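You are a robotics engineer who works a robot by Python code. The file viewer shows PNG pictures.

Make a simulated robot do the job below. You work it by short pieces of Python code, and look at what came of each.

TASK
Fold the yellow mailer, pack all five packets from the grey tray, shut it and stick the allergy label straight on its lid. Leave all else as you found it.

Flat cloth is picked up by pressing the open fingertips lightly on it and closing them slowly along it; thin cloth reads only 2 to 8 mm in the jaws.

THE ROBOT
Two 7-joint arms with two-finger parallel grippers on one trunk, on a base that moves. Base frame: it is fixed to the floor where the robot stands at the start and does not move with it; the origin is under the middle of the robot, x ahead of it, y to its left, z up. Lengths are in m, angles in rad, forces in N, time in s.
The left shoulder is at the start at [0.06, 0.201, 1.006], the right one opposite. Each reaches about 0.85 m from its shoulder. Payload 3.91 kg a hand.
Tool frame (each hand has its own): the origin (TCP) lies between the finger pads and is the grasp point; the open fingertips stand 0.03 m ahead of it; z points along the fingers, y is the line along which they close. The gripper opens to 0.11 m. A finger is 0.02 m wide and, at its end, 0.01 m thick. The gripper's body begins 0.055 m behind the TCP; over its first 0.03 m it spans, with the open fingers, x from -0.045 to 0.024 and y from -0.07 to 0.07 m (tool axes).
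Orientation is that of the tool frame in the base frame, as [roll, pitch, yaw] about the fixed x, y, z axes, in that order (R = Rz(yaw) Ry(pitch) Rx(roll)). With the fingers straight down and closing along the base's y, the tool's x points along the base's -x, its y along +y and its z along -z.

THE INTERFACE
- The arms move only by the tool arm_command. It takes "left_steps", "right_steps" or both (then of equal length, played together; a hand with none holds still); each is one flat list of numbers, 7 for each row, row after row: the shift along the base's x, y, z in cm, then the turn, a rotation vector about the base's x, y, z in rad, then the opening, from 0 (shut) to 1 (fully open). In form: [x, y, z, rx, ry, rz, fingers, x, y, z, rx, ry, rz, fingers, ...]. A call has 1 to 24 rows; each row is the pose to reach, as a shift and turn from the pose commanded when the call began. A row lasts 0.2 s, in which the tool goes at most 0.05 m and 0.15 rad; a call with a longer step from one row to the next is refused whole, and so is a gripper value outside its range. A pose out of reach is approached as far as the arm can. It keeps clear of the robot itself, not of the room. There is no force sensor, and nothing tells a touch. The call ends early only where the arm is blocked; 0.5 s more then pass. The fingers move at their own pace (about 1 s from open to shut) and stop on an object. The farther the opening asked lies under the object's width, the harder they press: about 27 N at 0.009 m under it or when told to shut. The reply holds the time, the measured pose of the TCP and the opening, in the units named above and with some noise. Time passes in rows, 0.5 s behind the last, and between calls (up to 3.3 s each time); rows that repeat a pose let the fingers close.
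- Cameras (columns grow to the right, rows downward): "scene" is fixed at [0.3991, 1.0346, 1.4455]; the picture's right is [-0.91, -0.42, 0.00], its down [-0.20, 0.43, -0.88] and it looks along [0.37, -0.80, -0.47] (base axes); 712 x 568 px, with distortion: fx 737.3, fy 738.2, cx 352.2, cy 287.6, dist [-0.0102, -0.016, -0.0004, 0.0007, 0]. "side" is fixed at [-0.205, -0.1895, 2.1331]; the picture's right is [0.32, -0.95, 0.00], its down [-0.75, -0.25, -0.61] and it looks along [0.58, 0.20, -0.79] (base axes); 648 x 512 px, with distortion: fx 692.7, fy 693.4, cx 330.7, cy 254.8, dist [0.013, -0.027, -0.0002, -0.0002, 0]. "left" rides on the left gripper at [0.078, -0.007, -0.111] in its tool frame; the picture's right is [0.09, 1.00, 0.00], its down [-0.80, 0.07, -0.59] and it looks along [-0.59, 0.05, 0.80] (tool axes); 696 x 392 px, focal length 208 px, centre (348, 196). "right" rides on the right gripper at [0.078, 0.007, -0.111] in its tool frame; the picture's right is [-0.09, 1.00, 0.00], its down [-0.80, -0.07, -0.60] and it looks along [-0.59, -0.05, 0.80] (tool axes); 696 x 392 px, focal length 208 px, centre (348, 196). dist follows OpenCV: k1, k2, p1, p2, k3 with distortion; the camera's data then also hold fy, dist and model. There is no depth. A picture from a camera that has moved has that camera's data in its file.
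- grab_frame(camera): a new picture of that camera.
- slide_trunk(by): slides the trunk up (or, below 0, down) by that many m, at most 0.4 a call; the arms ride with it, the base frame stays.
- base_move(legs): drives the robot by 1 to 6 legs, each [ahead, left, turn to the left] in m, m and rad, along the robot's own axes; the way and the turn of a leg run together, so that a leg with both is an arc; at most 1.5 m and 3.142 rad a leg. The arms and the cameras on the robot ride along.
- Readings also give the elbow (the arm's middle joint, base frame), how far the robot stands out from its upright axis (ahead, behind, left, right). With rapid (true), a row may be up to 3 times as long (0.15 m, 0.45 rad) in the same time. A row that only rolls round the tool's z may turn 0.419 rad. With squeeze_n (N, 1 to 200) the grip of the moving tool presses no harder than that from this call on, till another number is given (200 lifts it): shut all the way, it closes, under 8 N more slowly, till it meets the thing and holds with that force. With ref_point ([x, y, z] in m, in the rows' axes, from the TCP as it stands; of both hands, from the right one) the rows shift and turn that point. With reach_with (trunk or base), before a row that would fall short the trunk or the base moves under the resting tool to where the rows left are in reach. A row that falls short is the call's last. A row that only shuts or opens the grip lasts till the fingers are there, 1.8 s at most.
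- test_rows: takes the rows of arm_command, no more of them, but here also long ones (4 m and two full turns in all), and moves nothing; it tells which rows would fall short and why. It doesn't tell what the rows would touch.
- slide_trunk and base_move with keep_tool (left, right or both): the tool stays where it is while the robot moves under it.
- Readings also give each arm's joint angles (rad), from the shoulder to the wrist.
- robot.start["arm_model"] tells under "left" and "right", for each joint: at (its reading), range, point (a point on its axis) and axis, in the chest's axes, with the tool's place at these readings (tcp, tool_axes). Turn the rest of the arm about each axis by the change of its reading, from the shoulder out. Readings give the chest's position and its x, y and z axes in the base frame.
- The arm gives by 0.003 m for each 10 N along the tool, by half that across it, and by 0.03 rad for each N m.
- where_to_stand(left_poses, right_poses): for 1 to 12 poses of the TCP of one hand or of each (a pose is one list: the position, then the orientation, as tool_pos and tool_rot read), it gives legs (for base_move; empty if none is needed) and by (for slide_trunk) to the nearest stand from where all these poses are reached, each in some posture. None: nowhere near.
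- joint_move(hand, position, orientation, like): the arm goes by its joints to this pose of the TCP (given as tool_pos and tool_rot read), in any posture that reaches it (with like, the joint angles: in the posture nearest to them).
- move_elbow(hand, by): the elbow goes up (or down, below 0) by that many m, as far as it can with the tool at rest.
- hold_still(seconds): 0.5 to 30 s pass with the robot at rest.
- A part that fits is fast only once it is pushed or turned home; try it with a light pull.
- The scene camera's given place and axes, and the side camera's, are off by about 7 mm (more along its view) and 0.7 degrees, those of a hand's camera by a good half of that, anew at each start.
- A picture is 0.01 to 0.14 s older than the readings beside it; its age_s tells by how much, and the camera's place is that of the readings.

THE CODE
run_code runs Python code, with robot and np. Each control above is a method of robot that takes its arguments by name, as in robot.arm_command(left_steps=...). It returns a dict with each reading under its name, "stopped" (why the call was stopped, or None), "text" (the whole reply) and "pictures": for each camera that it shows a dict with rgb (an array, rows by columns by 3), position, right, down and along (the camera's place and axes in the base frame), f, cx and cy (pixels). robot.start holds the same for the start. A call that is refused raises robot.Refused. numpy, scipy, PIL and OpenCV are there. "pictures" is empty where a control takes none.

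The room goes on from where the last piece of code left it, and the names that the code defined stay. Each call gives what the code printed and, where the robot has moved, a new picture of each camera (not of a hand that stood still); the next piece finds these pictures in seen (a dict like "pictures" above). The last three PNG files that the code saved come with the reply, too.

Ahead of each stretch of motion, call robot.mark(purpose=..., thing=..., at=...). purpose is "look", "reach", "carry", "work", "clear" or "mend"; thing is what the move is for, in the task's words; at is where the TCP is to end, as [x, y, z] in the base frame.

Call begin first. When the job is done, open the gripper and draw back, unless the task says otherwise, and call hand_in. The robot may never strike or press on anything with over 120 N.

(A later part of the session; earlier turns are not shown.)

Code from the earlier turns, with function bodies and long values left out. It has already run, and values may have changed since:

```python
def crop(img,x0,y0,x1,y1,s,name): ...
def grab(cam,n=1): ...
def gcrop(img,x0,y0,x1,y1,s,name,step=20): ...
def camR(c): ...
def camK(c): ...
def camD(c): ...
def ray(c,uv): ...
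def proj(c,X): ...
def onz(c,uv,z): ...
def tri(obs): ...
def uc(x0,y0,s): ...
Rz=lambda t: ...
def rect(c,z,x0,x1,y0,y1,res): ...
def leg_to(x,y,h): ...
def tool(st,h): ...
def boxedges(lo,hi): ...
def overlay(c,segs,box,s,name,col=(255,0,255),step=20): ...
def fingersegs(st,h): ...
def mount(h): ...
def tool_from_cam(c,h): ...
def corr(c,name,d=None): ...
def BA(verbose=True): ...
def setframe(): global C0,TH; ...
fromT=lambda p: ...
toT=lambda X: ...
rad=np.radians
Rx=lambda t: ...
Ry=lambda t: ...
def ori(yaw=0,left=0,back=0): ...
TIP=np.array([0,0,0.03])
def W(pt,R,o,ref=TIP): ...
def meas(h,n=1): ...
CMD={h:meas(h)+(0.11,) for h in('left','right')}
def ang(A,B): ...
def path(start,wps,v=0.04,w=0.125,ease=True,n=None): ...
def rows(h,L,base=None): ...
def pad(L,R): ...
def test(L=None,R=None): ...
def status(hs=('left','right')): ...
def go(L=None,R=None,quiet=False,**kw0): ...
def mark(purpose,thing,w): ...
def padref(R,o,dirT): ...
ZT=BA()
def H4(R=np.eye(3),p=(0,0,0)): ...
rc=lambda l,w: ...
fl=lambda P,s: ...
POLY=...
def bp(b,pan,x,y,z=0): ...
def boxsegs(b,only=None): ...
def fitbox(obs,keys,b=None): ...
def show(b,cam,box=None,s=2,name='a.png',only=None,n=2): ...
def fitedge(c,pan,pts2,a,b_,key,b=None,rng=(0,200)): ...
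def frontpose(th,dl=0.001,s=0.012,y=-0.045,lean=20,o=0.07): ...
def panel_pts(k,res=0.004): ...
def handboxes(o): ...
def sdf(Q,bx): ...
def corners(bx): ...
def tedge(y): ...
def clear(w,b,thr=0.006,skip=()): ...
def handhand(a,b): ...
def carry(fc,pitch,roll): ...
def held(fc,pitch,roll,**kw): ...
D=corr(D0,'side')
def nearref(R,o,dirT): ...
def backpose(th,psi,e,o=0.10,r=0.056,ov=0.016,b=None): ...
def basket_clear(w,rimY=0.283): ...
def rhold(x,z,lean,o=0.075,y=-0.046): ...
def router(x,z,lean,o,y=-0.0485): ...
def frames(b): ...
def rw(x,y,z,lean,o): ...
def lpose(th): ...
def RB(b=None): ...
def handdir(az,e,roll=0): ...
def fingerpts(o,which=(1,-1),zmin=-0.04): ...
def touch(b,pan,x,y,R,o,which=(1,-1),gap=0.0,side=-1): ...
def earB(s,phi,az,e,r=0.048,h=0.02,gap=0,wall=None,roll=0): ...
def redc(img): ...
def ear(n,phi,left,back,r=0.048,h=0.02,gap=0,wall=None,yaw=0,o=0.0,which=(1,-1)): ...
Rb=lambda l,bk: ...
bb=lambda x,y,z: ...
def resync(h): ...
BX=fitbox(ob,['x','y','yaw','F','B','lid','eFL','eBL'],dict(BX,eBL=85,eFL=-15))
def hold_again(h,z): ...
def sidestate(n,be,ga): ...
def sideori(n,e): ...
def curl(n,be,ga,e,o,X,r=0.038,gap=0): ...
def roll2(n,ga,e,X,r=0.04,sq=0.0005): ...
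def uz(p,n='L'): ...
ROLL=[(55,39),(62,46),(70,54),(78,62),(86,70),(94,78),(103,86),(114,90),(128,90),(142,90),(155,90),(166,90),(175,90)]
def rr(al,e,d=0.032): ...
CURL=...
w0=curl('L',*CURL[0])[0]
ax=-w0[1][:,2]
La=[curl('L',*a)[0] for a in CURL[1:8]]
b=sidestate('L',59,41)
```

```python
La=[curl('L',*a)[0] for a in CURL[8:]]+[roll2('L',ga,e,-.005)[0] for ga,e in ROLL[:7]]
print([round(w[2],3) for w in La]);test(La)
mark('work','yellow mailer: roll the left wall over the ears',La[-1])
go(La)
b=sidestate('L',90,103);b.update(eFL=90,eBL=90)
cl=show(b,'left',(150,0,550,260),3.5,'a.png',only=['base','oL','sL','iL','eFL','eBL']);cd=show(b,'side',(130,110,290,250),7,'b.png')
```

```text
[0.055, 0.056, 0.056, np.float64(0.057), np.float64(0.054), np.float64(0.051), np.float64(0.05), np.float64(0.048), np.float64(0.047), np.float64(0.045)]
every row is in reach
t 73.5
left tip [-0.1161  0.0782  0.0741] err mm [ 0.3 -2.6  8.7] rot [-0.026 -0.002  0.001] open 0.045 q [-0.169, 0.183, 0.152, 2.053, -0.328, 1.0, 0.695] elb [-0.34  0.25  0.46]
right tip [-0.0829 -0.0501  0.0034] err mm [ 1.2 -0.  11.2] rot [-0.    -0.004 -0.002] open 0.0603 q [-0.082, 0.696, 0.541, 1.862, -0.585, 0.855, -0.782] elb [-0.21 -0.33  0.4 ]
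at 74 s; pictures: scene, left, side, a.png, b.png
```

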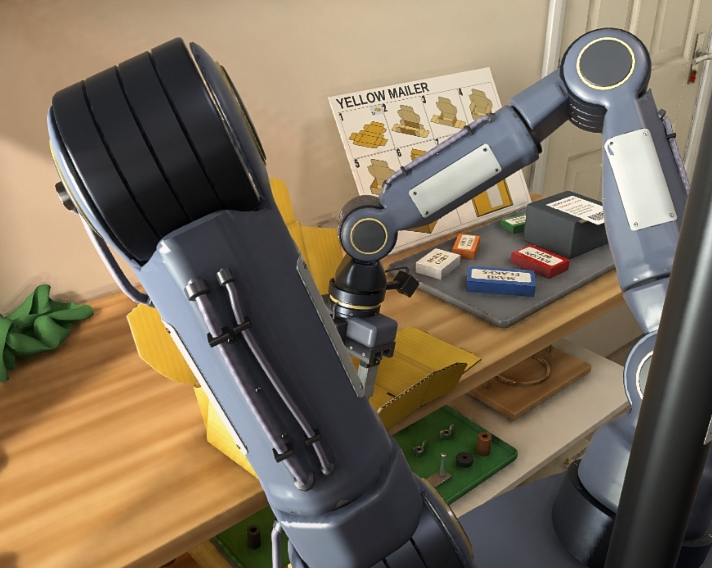

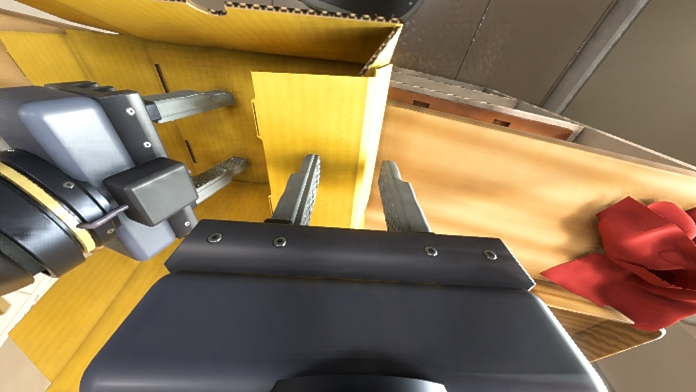

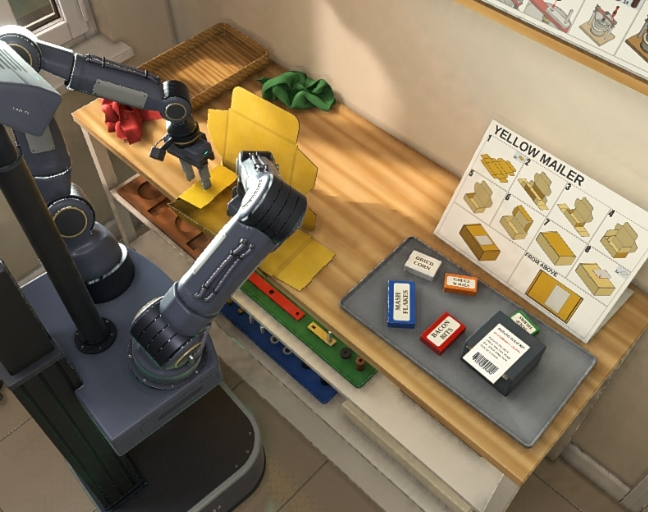

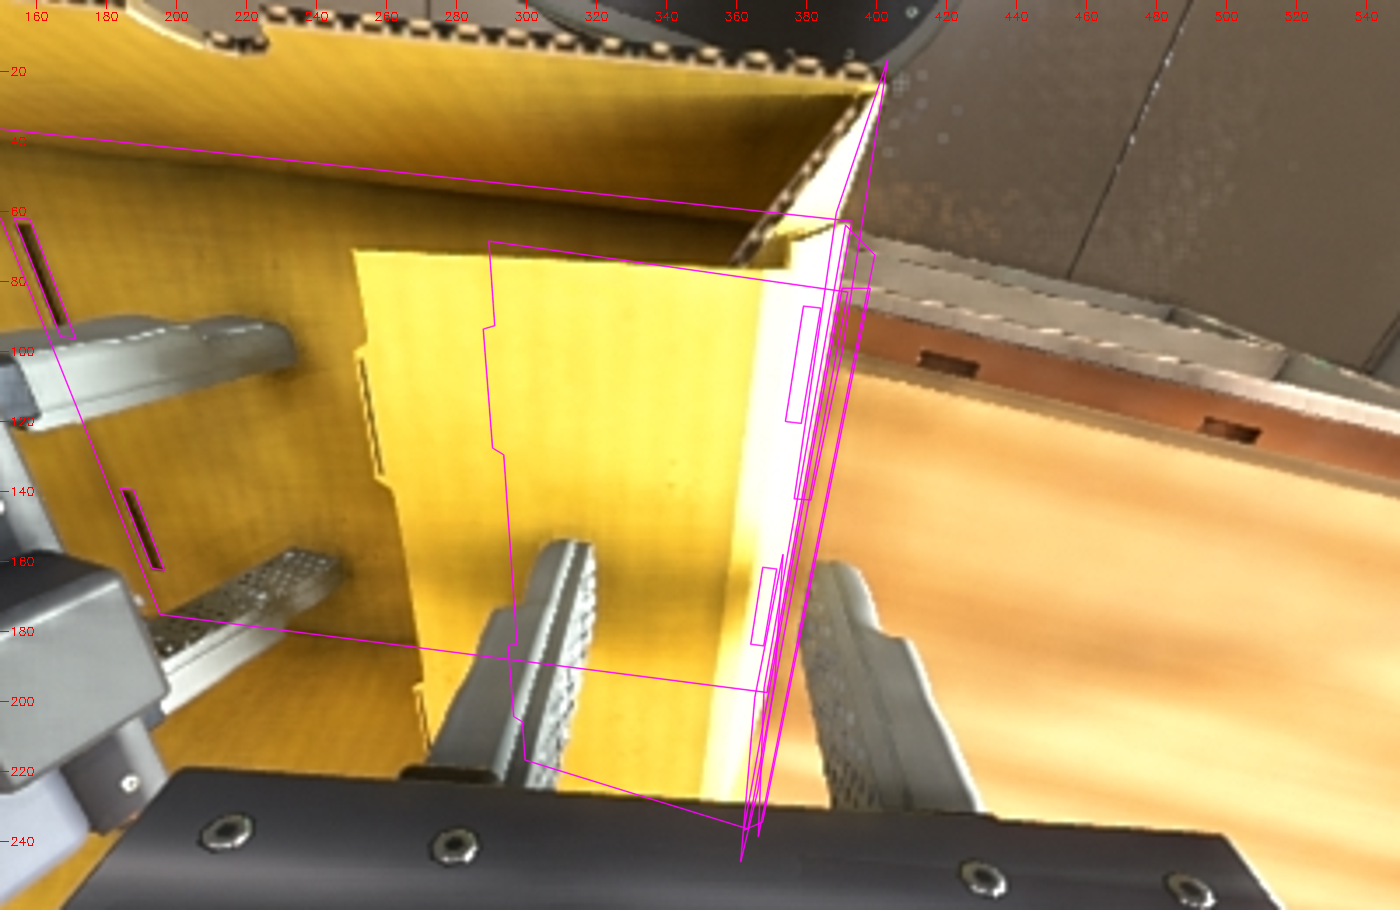

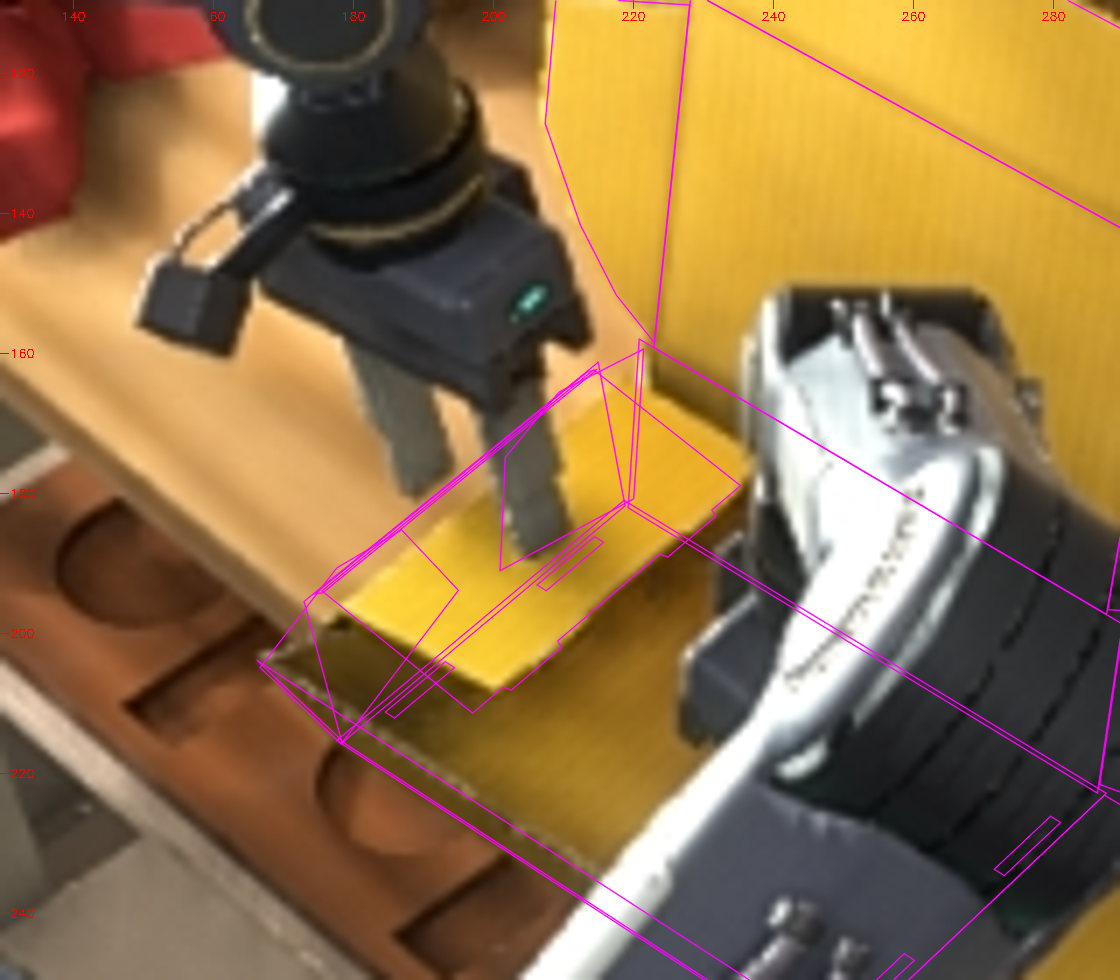

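```python
ql=uc(150,0,3.5);qd=uc(130,110,7)
ob=[(cl,('iL',.0683,.0655,-.0025),ql(354,252)),(cl,('iL',0.0,.0655,-.0025),ql(764,267)),(cl,('oL',.072,.071,-.0025),ql(791,242)),(cl,('F',.070,-.110,-.00125),ql(880,80)),(cl,('eFL',.025,.068,-.00125),ql(790,195)),(cl,('base',.0378,-.1068),ql(141,528)),(cl,('base',-.0378,-.1068),ql(45,275)),
(cd,('iL',.0683,.0655,-.0025),qd(496,689)),(cd,('iL',0,.0655,-.0025),qd(338,607)),(cd,('F',.070,-.110,-.00125),qd(258,656))]
b=fitbox(ob,['x','y','oL','sL','iL','F','eFL'],dict(sidestate('L',100,80),eFL=105))
p,R=meas('left');print(uz(p+R@[0,-.0225,.03]),uz(p+R@[0,.0225,.03]),uz(bp(b,'iL',0,0)),uz(bp(b,'oL',0.072,0)),uz(bp(b,'eFL',.042,.068)),uz(bp(b,'eFL',.067,.052)))
cr=show(b,'right',None,2,'a.png');cl=show(b,'left',(150,0,550,260),3.5,'b.png',only=['oL','sL','iL','eFL','F']);cd=show(b,'side',(130,70,330,250),6,'c.png')
```

```text
{'x': -0.0978, 'y': -0.0087, 'oL': 103.0606, 'sL': 6.0633, 'iL': 67.1808, 'F': 71.1519, 'eFL': 128.2828} res [-0.8 -3.7  0.7  4.2  0.1 -0.2  4.1 -3.3 -4.3  3.7  0.2  0.2 -0.3  0.8 -0.3  0.1  1.4 -0.4  0.1  0.3]
[-0.005 -0.047  0.076] [-0.005 -0.002  0.072] [-0.    -0.019  0.074] [-0.    -0.018  0.069] [-0.064 -0.03   0.074] [-0.04  -0.046  0.065]
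at 74 s; pictures: a.png, b.png, c.png
```

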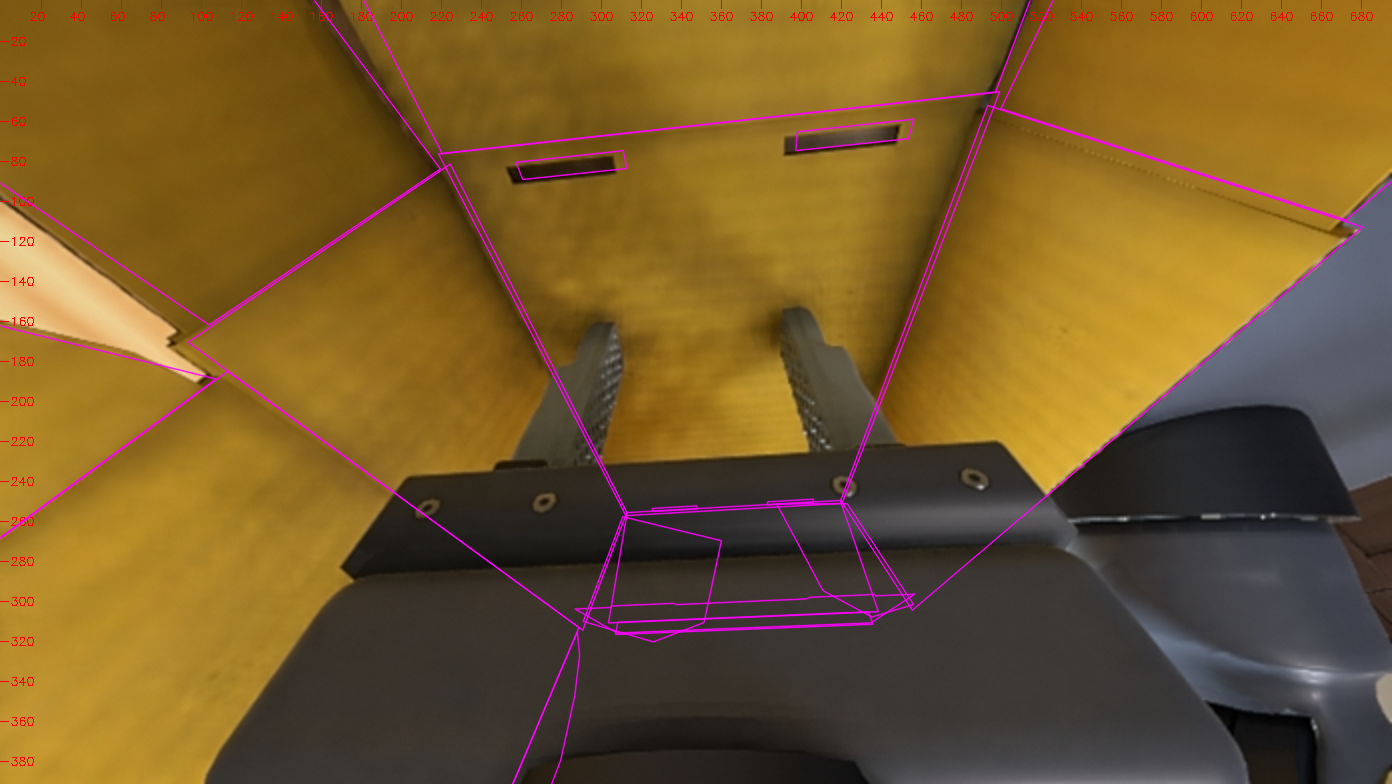

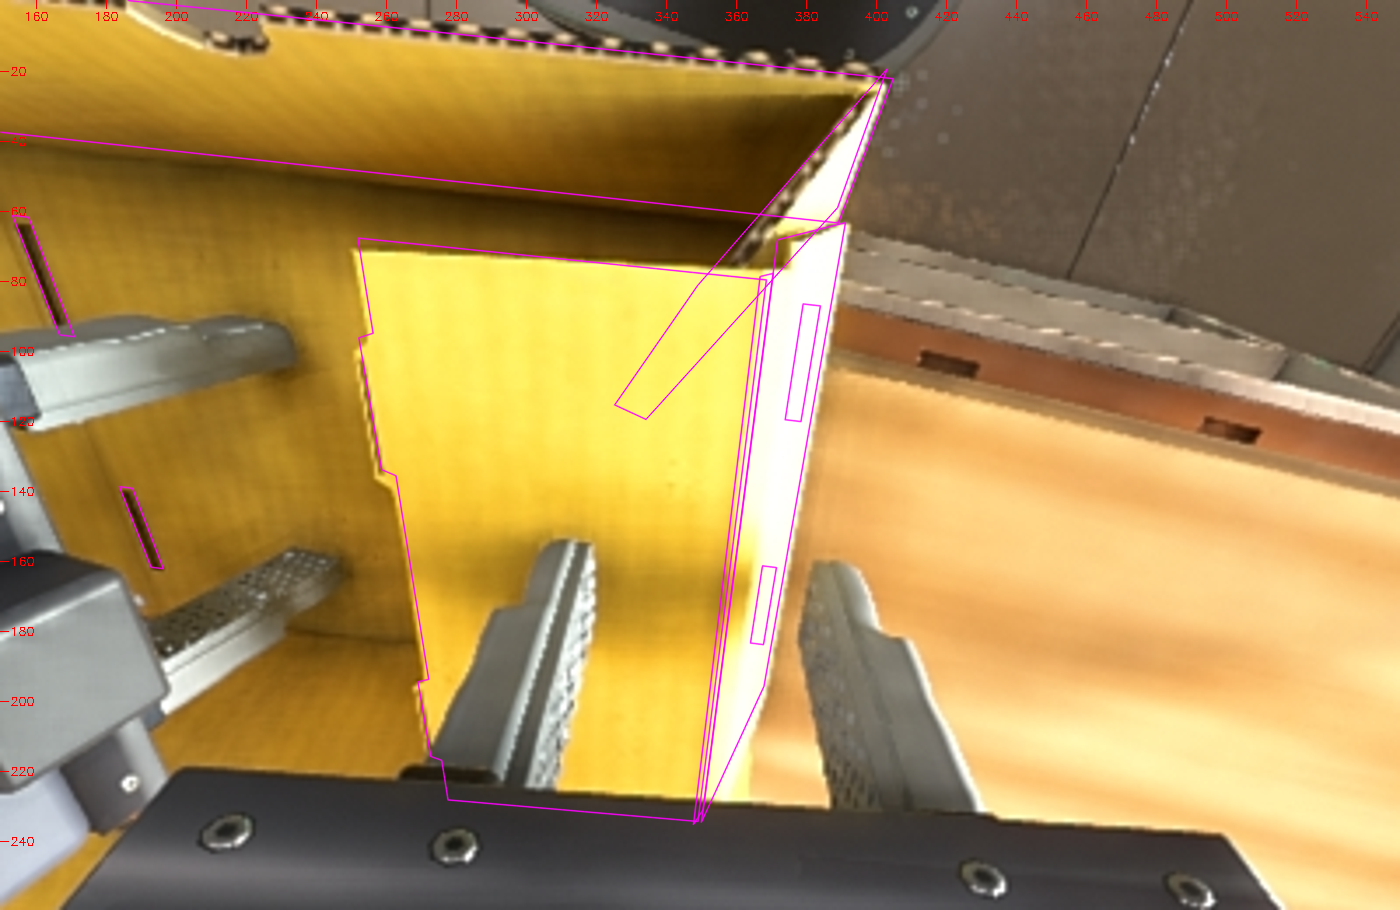

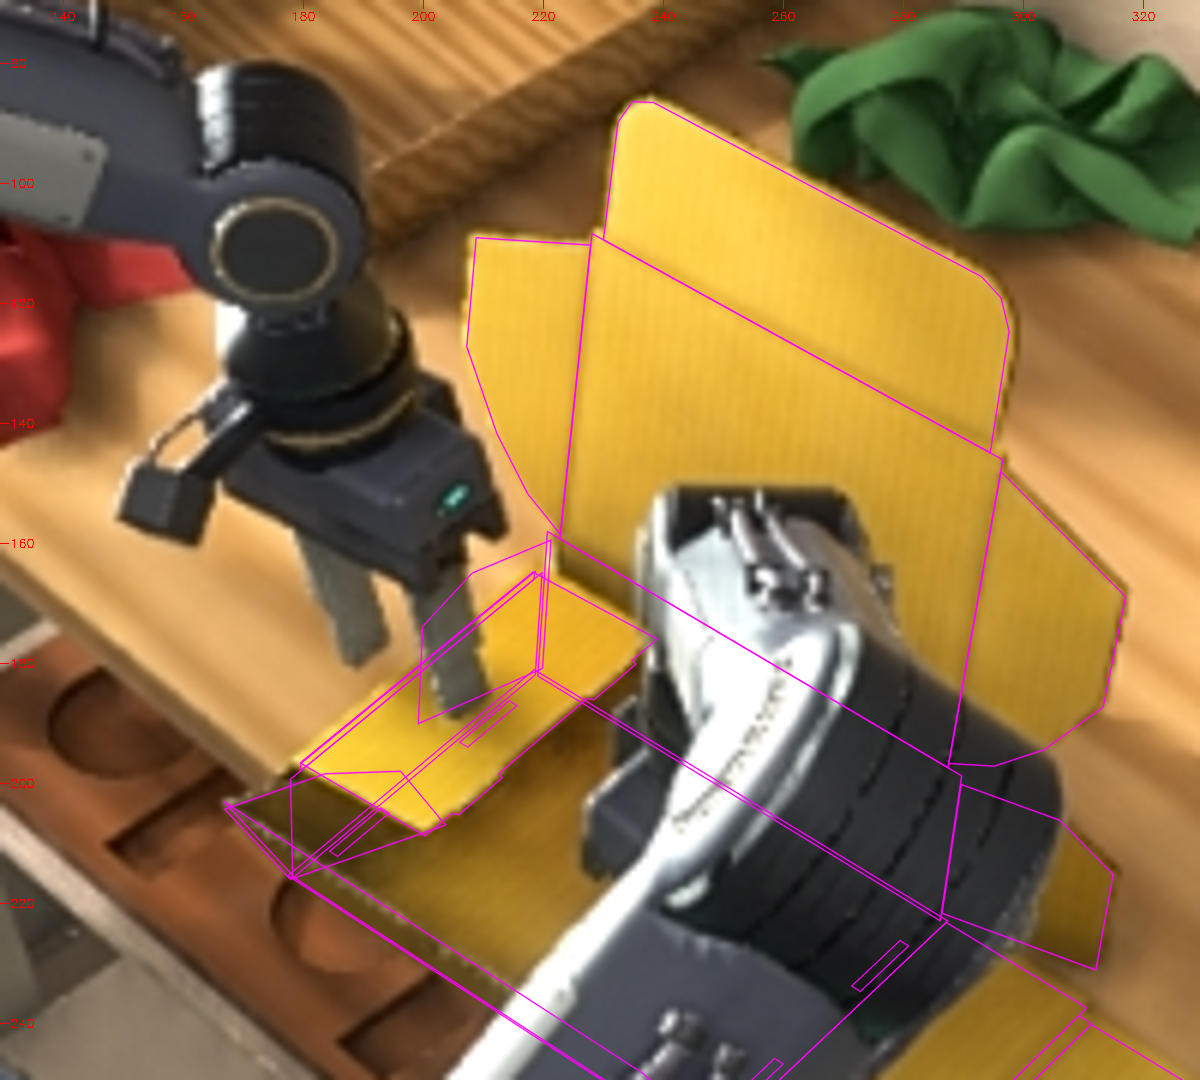

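```python
BX=dict(b,x=-0.097,y=-0.008,eBL=120,eFL=124,F=70.5)
def earR(n,phi,left,back,r=0.048,h=0.02,gap=0,wall=None): return ear(n,phi,left,back,r,h,gap,wall,yaw=-90)
LH=meas('left')+(0.045,)
seqB=[(-15,46,-4,.05,.028,.010,75),(8,46,0,.05,.026,0,76),(32,45,5,.05,.024,0,76),(55,42,10,.049,.022,0,76),(78,36,15,.048,.02,0,76),(100,29,19,.048,.02,0,76),(120,22,22,.048,.02,0,76),(138,17,24,.048,.02,0,75),(153,14,25,.048,.02,0,75),(167,12,25,.048,.02,0,74)]
EB=[]
for a in seqB:
    w,b_=earR('eBR',*a);EB.append(w);print(a[0],np.round(w[0]+w[1]@TIP,3),clear(w,b_),handhand(w,LH),'cam',np.round(w[0]+w[1]@[.088,0,-.123],3))
Rr=lambda l,bk:RB()@ori(90,left=-l,back=bk)
Ra=path(CMD['right'],[W(bb(0.008,-0.05,0.02),Rr(15,0),0.05),W(bb(0.02,-0.15,0.035),Rr(32,0),0.02),W(bb(0.06,-0.212,0.032),Rr(44,-2),0.0),W(bb(0.11,-0.215,0.028),Rr(46,-4),0.0),W(bb(0.125,-0.19,0.024),Rr(46,-4),0.0),EB[0]],v=0.035)
for w in Ra: print(uz(w[0]+w[1]@TIP),clear(w,BX,thr=0.012),np.round(w[0]+w[1]@[.088,0,-.123],3))
test(None,Ra+EB[1:])
```

```text
-15 [ 0.049 -0.136  0.014] [] (0.233, 'f+tip/f-tip') cam [ 0.078 -0.305  0.057]
8 [ 0.017 -0.154  0.021] ['eBR/f+ 0.1'] (0.23, 'f+tip/f-tip') cam [ 0.044 -0.323  0.064]
32 [-0.009 -0.156  0.025] ['eBR/f+tip 0.6'] (0.22, 'f+tip/f-tip') cam [ 0.014 -0.325  0.071]
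55 [-0.028 -0.149  0.028] ['eBR/f+tip 0.8'] (0.205, 'f+tip/f-tip') cam [-0.012 -0.316  0.082]
78 [-0.043 -0.133  0.029] ['eBR/f+tip 0.7'] (0.184, 'motor/body') cam [-0.037 -0.295  0.099]
100 [-0.051 -0.114  0.03 ] ['eBR/f-tip 0.7'] (0.153, 'motor/body') cam [-0.057 -0.268  0.116]
120 [-0.052 -0.099  0.03 ] ['eBR/f-tip 0.4'] (0.127, 'motor/body') cam [-0.071 -0.242  0.131]
138 [-0.047 -0.084  0.029] ['eBR/f-tip 0.5'] (0.106, 'motor/body') cam [-0.076 -0.219  0.139]
153 [-0.04  -0.072  0.026] ['eBR/f-tip 0.6'] (0.092, 'motor/body') cam [-0.074 -0.201  0.142]
167 [-0.029 -0.064  0.023] ['eBR/f-tip 0.1'] (0.082, 'motor/body') cam [-0.066 -0.189  0.143]
[ 0.007 -0.065  0.016] [] [-0.063 -0.176  0.142]
[ 0.01  -0.047  0.026] [] [-0.056 -0.204  0.141]
[ 0.012 -0.012  0.031] [] [-0.047 -0.248  0.134]
[0.017 0.026 0.034] [] [-0.035 -0.294  0.123]
[0.027 0.059 0.035] [] [-0.018 -0.332  0.109]
[0.045 0.091 0.033] [] [ 0.006 -0.367  0.091]
[0.074 0.101 0.031] [] [ 0.037 -0.375  0.078]
[0.109 0.102 0.028] [] [ 0.073 -0.372  0.071]
[0.125 0.074 0.023] [] [ 0.085 -0.342  0.066]
[0.127 0.049 0.017] ['eBR/f+ 10.4', 'table/f-tip 11.8'] [ 0.083 -0.317  0.06 ]
[0.124 0.036 0.014] ['eBR/f+ 8.1', 'table/f+tip 9.0', 'table/f-tip 8.3'] [ 0.078 -0.305  0.057]
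every row is in reach
at 74 s; pictures: scene, side
```

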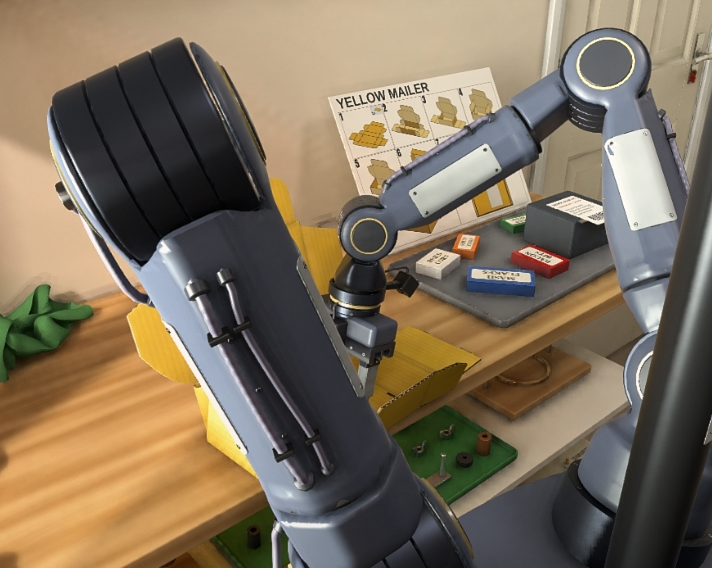

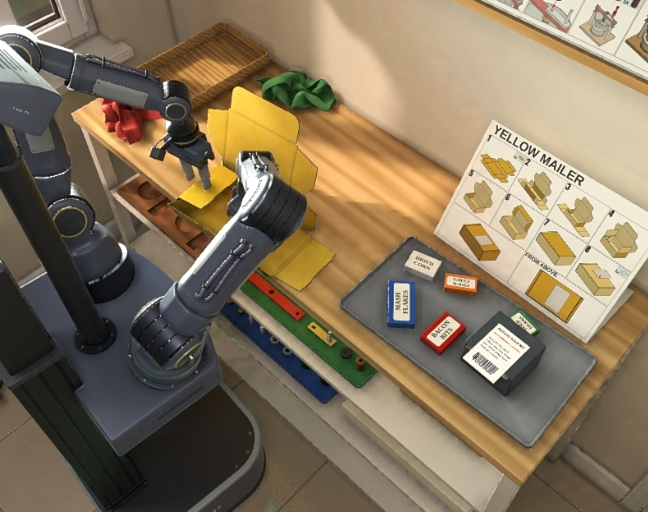

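```python
c=show(BX,'side',s=2,name='a.png')
c=show(BX,'scene',s=2,name='b.png')
c=show(BX,'right',s=2,name='c.png')
status()
for w in Ra+EB[1:]: 
    print(np.round(w[0]+w[1]@TIP,3),np.round(w[1][:,2],2),np.round(w[1][:,1],2),round(w[2],3))
print(len(Ra),len(EB))
print(POLY)
```

```text
left tip [-0.1161  0.0782  0.0741] err mm [ 0.3 -2.6  8.7] rot [-0.026 -0.002  0.001] open 0.045 q [-0.169, 0.183, 0.152, 2.053, -0.328, 1.0, 0.695] elb [-0.34  0.25  0.46]
right tip [-0.0829 -0.0501  0.0034] err mm [ 1.2 -0.  11.2] rot [-0.    -0.004 -0.002] open 0.0603 q [-0.082, 0.696, 0.541, 1.862, -0.585, 0.855, -0.782] elb [-0.21 -0.33  0.4 ]
[-0.082 -0.054  0.016] [-0.04  0.25 -0.97] [-0.99 -0.15  0.  ] 0.053
[-0.077 -0.072  0.026] [-0.05  0.33 -0.94] [-0.99 -0.15  0.  ] 0.043
[-0.069 -0.106  0.031] [-0.06  0.41 -0.91] [-0.99 -0.15  0.  ] 0.033
[-0.058 -0.143  0.034] [-0.08  0.5  -0.87] [-0.99 -0.15  0.  ] 0.023
[-0.044 -0.174  0.035] [-0.1   0.57 -0.81] [-0.99 -0.15  0.01] 0.014
[-0.021 -0.202  0.033] [-0.12  0.64 -0.76] [-0.99 -0.15  0.03] 0.005
[ 0.009 -0.208  0.031] [-0.14  0.69 -0.71] [-0.99 -0.15  0.04] 0.0
[ 0.044 -0.204  0.028] [-0.16  0.7  -0.69] [-0.99 -0.15  0.07] 0.0
[ 0.056 -0.173  0.023] [-0.16  0.7  -0.69] [-0.99 -0.15  0.07] 0.0
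[ 0.053 -0.148  0.017] [-0.16  0.7  -0.69] [-0.99 -0.15  0.07] 0.0
[ 0.049 -0.136  0.014] [-0.16  0.7  -0.69] [-0.99 -0.15  0.07] 0.0
[ 0.017 -0.154  0.021] [-0.11  0.71 -0.69] [-0.99 -0.15  0.  ] 0.0
[-0.009 -0.156  0.025] [-0.05  0.71 -0.7 ] [-0.98 -0.15 -0.09] 0.0
[-0.028 -0.149  0.028] [ 0.02  0.68 -0.73] [-0.97 -0.15 -0.17] 0.0
[-0.043 -0.133  0.029] [ 0.12  0.61 -0.78] [-0.95 -0.15 -0.26] 0.0
[-0.051 -0.114  0.03 ] [ 0.21  0.52 -0.83] [-0.93 -0.15 -0.33] 0.0
[-0.052 -0.099  0.03 ] [ 0.29  0.42 -0.86] [-0.92 -0.14 -0.37] 0.0
[-0.047 -0.084  0.029] [ 0.34  0.35 -0.87] [-0.9  -0.14 -0.41] 0.0
[-0.04  -0.072  0.026] [ 0.37  0.3  -0.88] [-0.9  -0.14 -0.42] 0.0
[-0.029 -0.064  0.023] [ 0.38  0.27 -0.89] [-0.9  -0.14 -0.42] 0.0
11 10
{'base': [(-0.072, -0.113), (0.072, -0.113), (0.072, 0.113), (-0.072, 0.113)], 'F': [(0, -0.11), (0.07, -0.11), (0.07, 0.11), (0, 0.11)], 'B': [(0, -0.11), (0.072, -0.11), (0.072, 0.11), (0, 0.11)], 'lid': [(0, -0.103), (0.138, -0.103), (0.138, 0.103), (0, 0.103)], 'tuck': [(0, -0.097), (0.05, -0.096), (0.061, -0.09), (0.065, -0.08), (0.065, 0.08), (0.061, 0.09), (0.05, 0.096), (0, 0.097)], 'dL': [(0, -0.002), (0.02, -0.011), (0.04, -0.029), (0.061, -0.059), (0.061, -0.108), (0, -0.133)], 'dR': [(0, 0.002), (0.02, 0.011), (0.04, 0.029), (0.061, 0.059), (0.061, 0.108), (0, 0.133)], 'eBL': [(0, -0.004), (0.067, -0.004), (0.067, -0.052), (0.042, -0.068), (0, -0.068)], 'eBR': [(0, 0.004), (0.067, 0.004), (0.067, 0.052), (0.042, 0.068), (0, 0.068)], 'eFL': [(0, 0.004), (0.067, 0.004), (0.067, 0.052), (0.042, 0.068), (0, 0.068)], 'eFR': [(0, -0.004), (0.067, -0.004), (0.067, -0.052), (0.042, -0.068), (0, -0.068)], 'oL': [(0, -0.071), (0.072, -0.071), (0.072, 0.071), (0, 0.071)], 'sL': [(0, -0.066), (0.0065, -0.066), (0.0065, 0.066), (0, 0.066)], 'iL':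 [(0, -0.0655), (0.0683, -0.0655), (0.0683, -0.051), (0.071, -0.05), (0.071, -0.026), (0.0683, -0.025), (0.0683, 0.025), (0.071, 0.026), (0.071, 0.05), (0.0683, 0.051), (0.0683, 0.0655), (0, 0.0655)], 'oR': [(0, -0.071), (0.072, -0.071), (0.072, 0.071), (0, 0.071)], 'sR': [(0, -0.066), (0.0065, -0.066), (0.0065, 0.066), (0, 0.066)], 'iR': [(0, -0.0655), (0.0683, -0.0655), (0.0683, -0.051), (0.071, -0.05), (0.071, -0.026), (0.0683, -0.025), (0.0683, 0.025), (0.071, 0.026), (0.071, 0.05), (0.0683, 0.051), (0.0683, 0.0655), (0, 0.0655)]}
at 74 s; pictures: a.png, b.png, c.png
```

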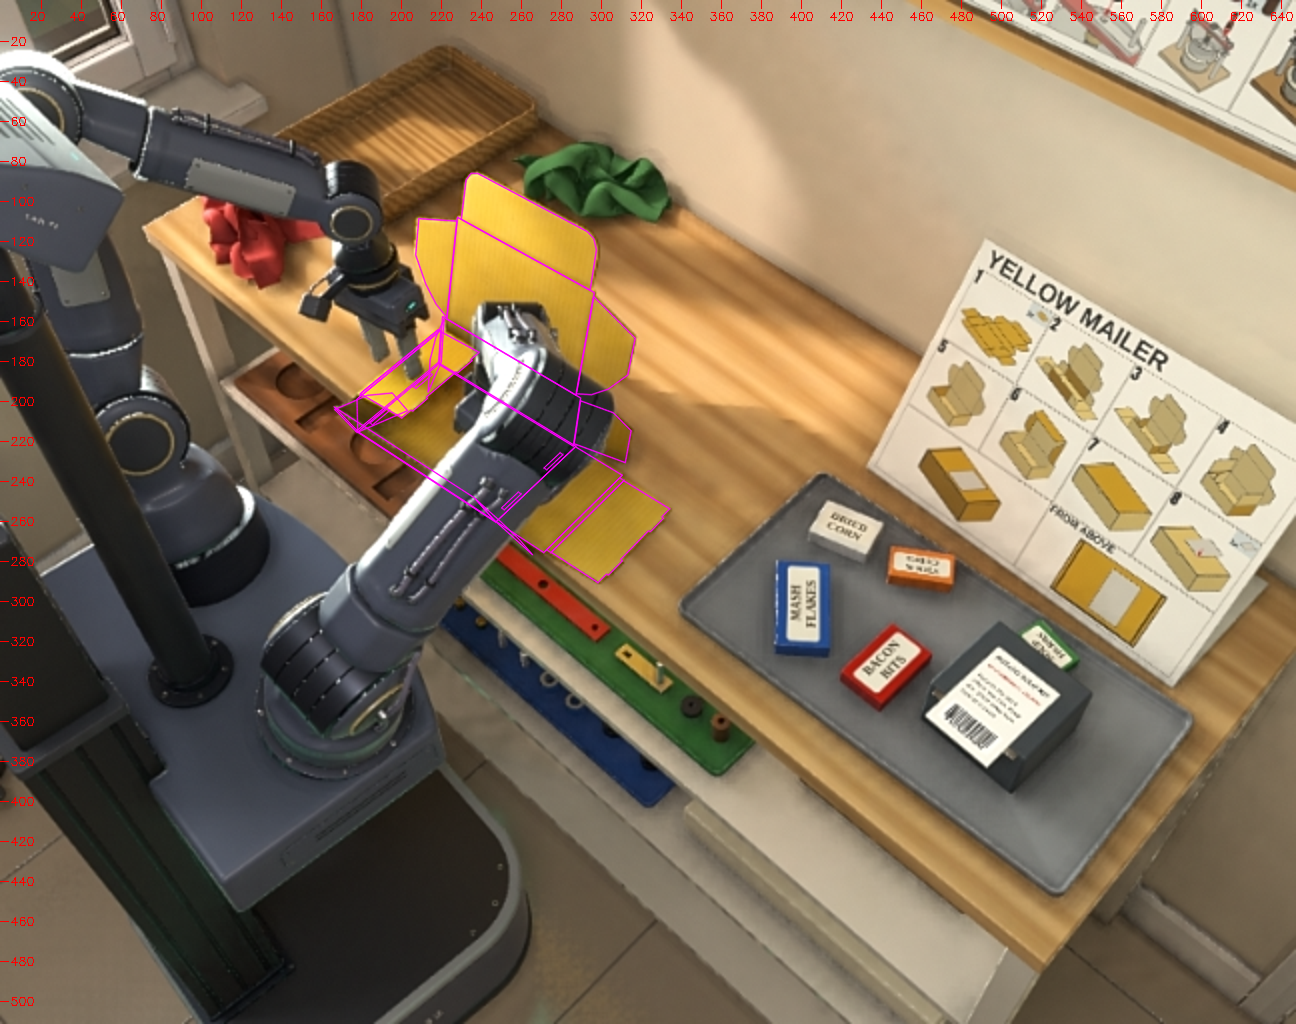

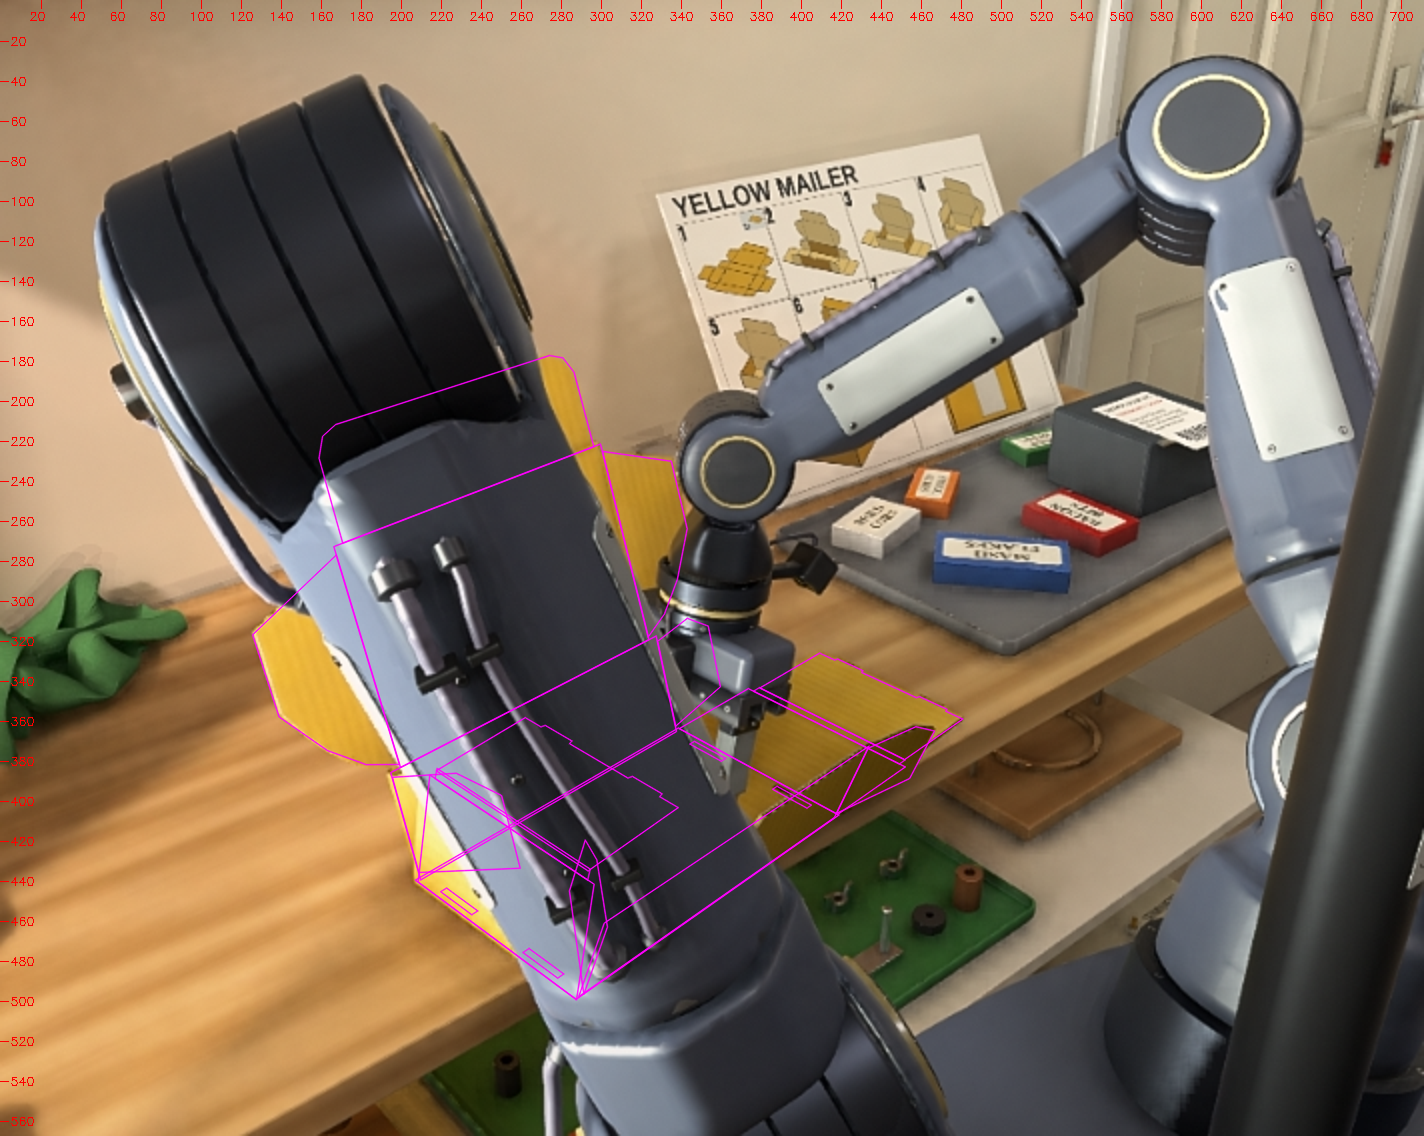

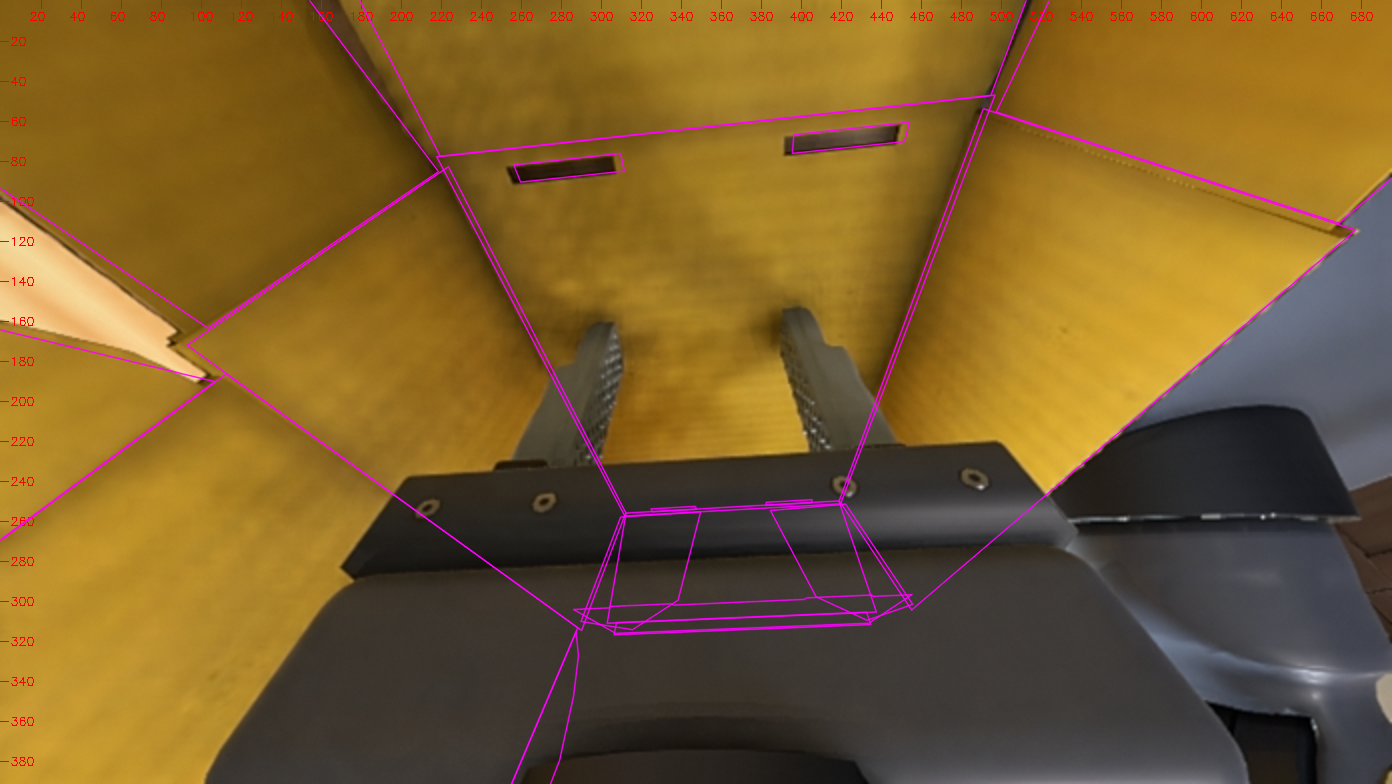

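```python
mark('reach','right back ear of the mailer',Ra[-1])
ok=go(None,Ra)
c=show(BX,'side',(140,60,420,340),4,name='a.png')
c=show(BX,'right',s=2,name='c.png')
c=show(BX,'scene',(160,160,560,520),3,name='b.png')
```

```text
t 76.1
left tip [-0.1178  0.0792  0.0723] err mm [-1.4 -1.7  6.9] rot [-0.022 -0.002  0.001] open 0.0445 q [-0.171, 0.18, 0.152, 2.059, -0.333, 0.995, 0.7] elb [-0.34  0.25  0.46]
right tip [ 0.0481 -0.1388  0.0145] err mm [-0.6 -2.5  0.7] rot [ 0.001 -0.    -0.003] open 0.0001 q [0.464, 0.988, 0.756, 1.335, -0.182, 1.154, -1.536] elb [-0.18 -0.44  0.28]
at 76 s; pictures: scene, right, side, a.png, c.png, b.png
```

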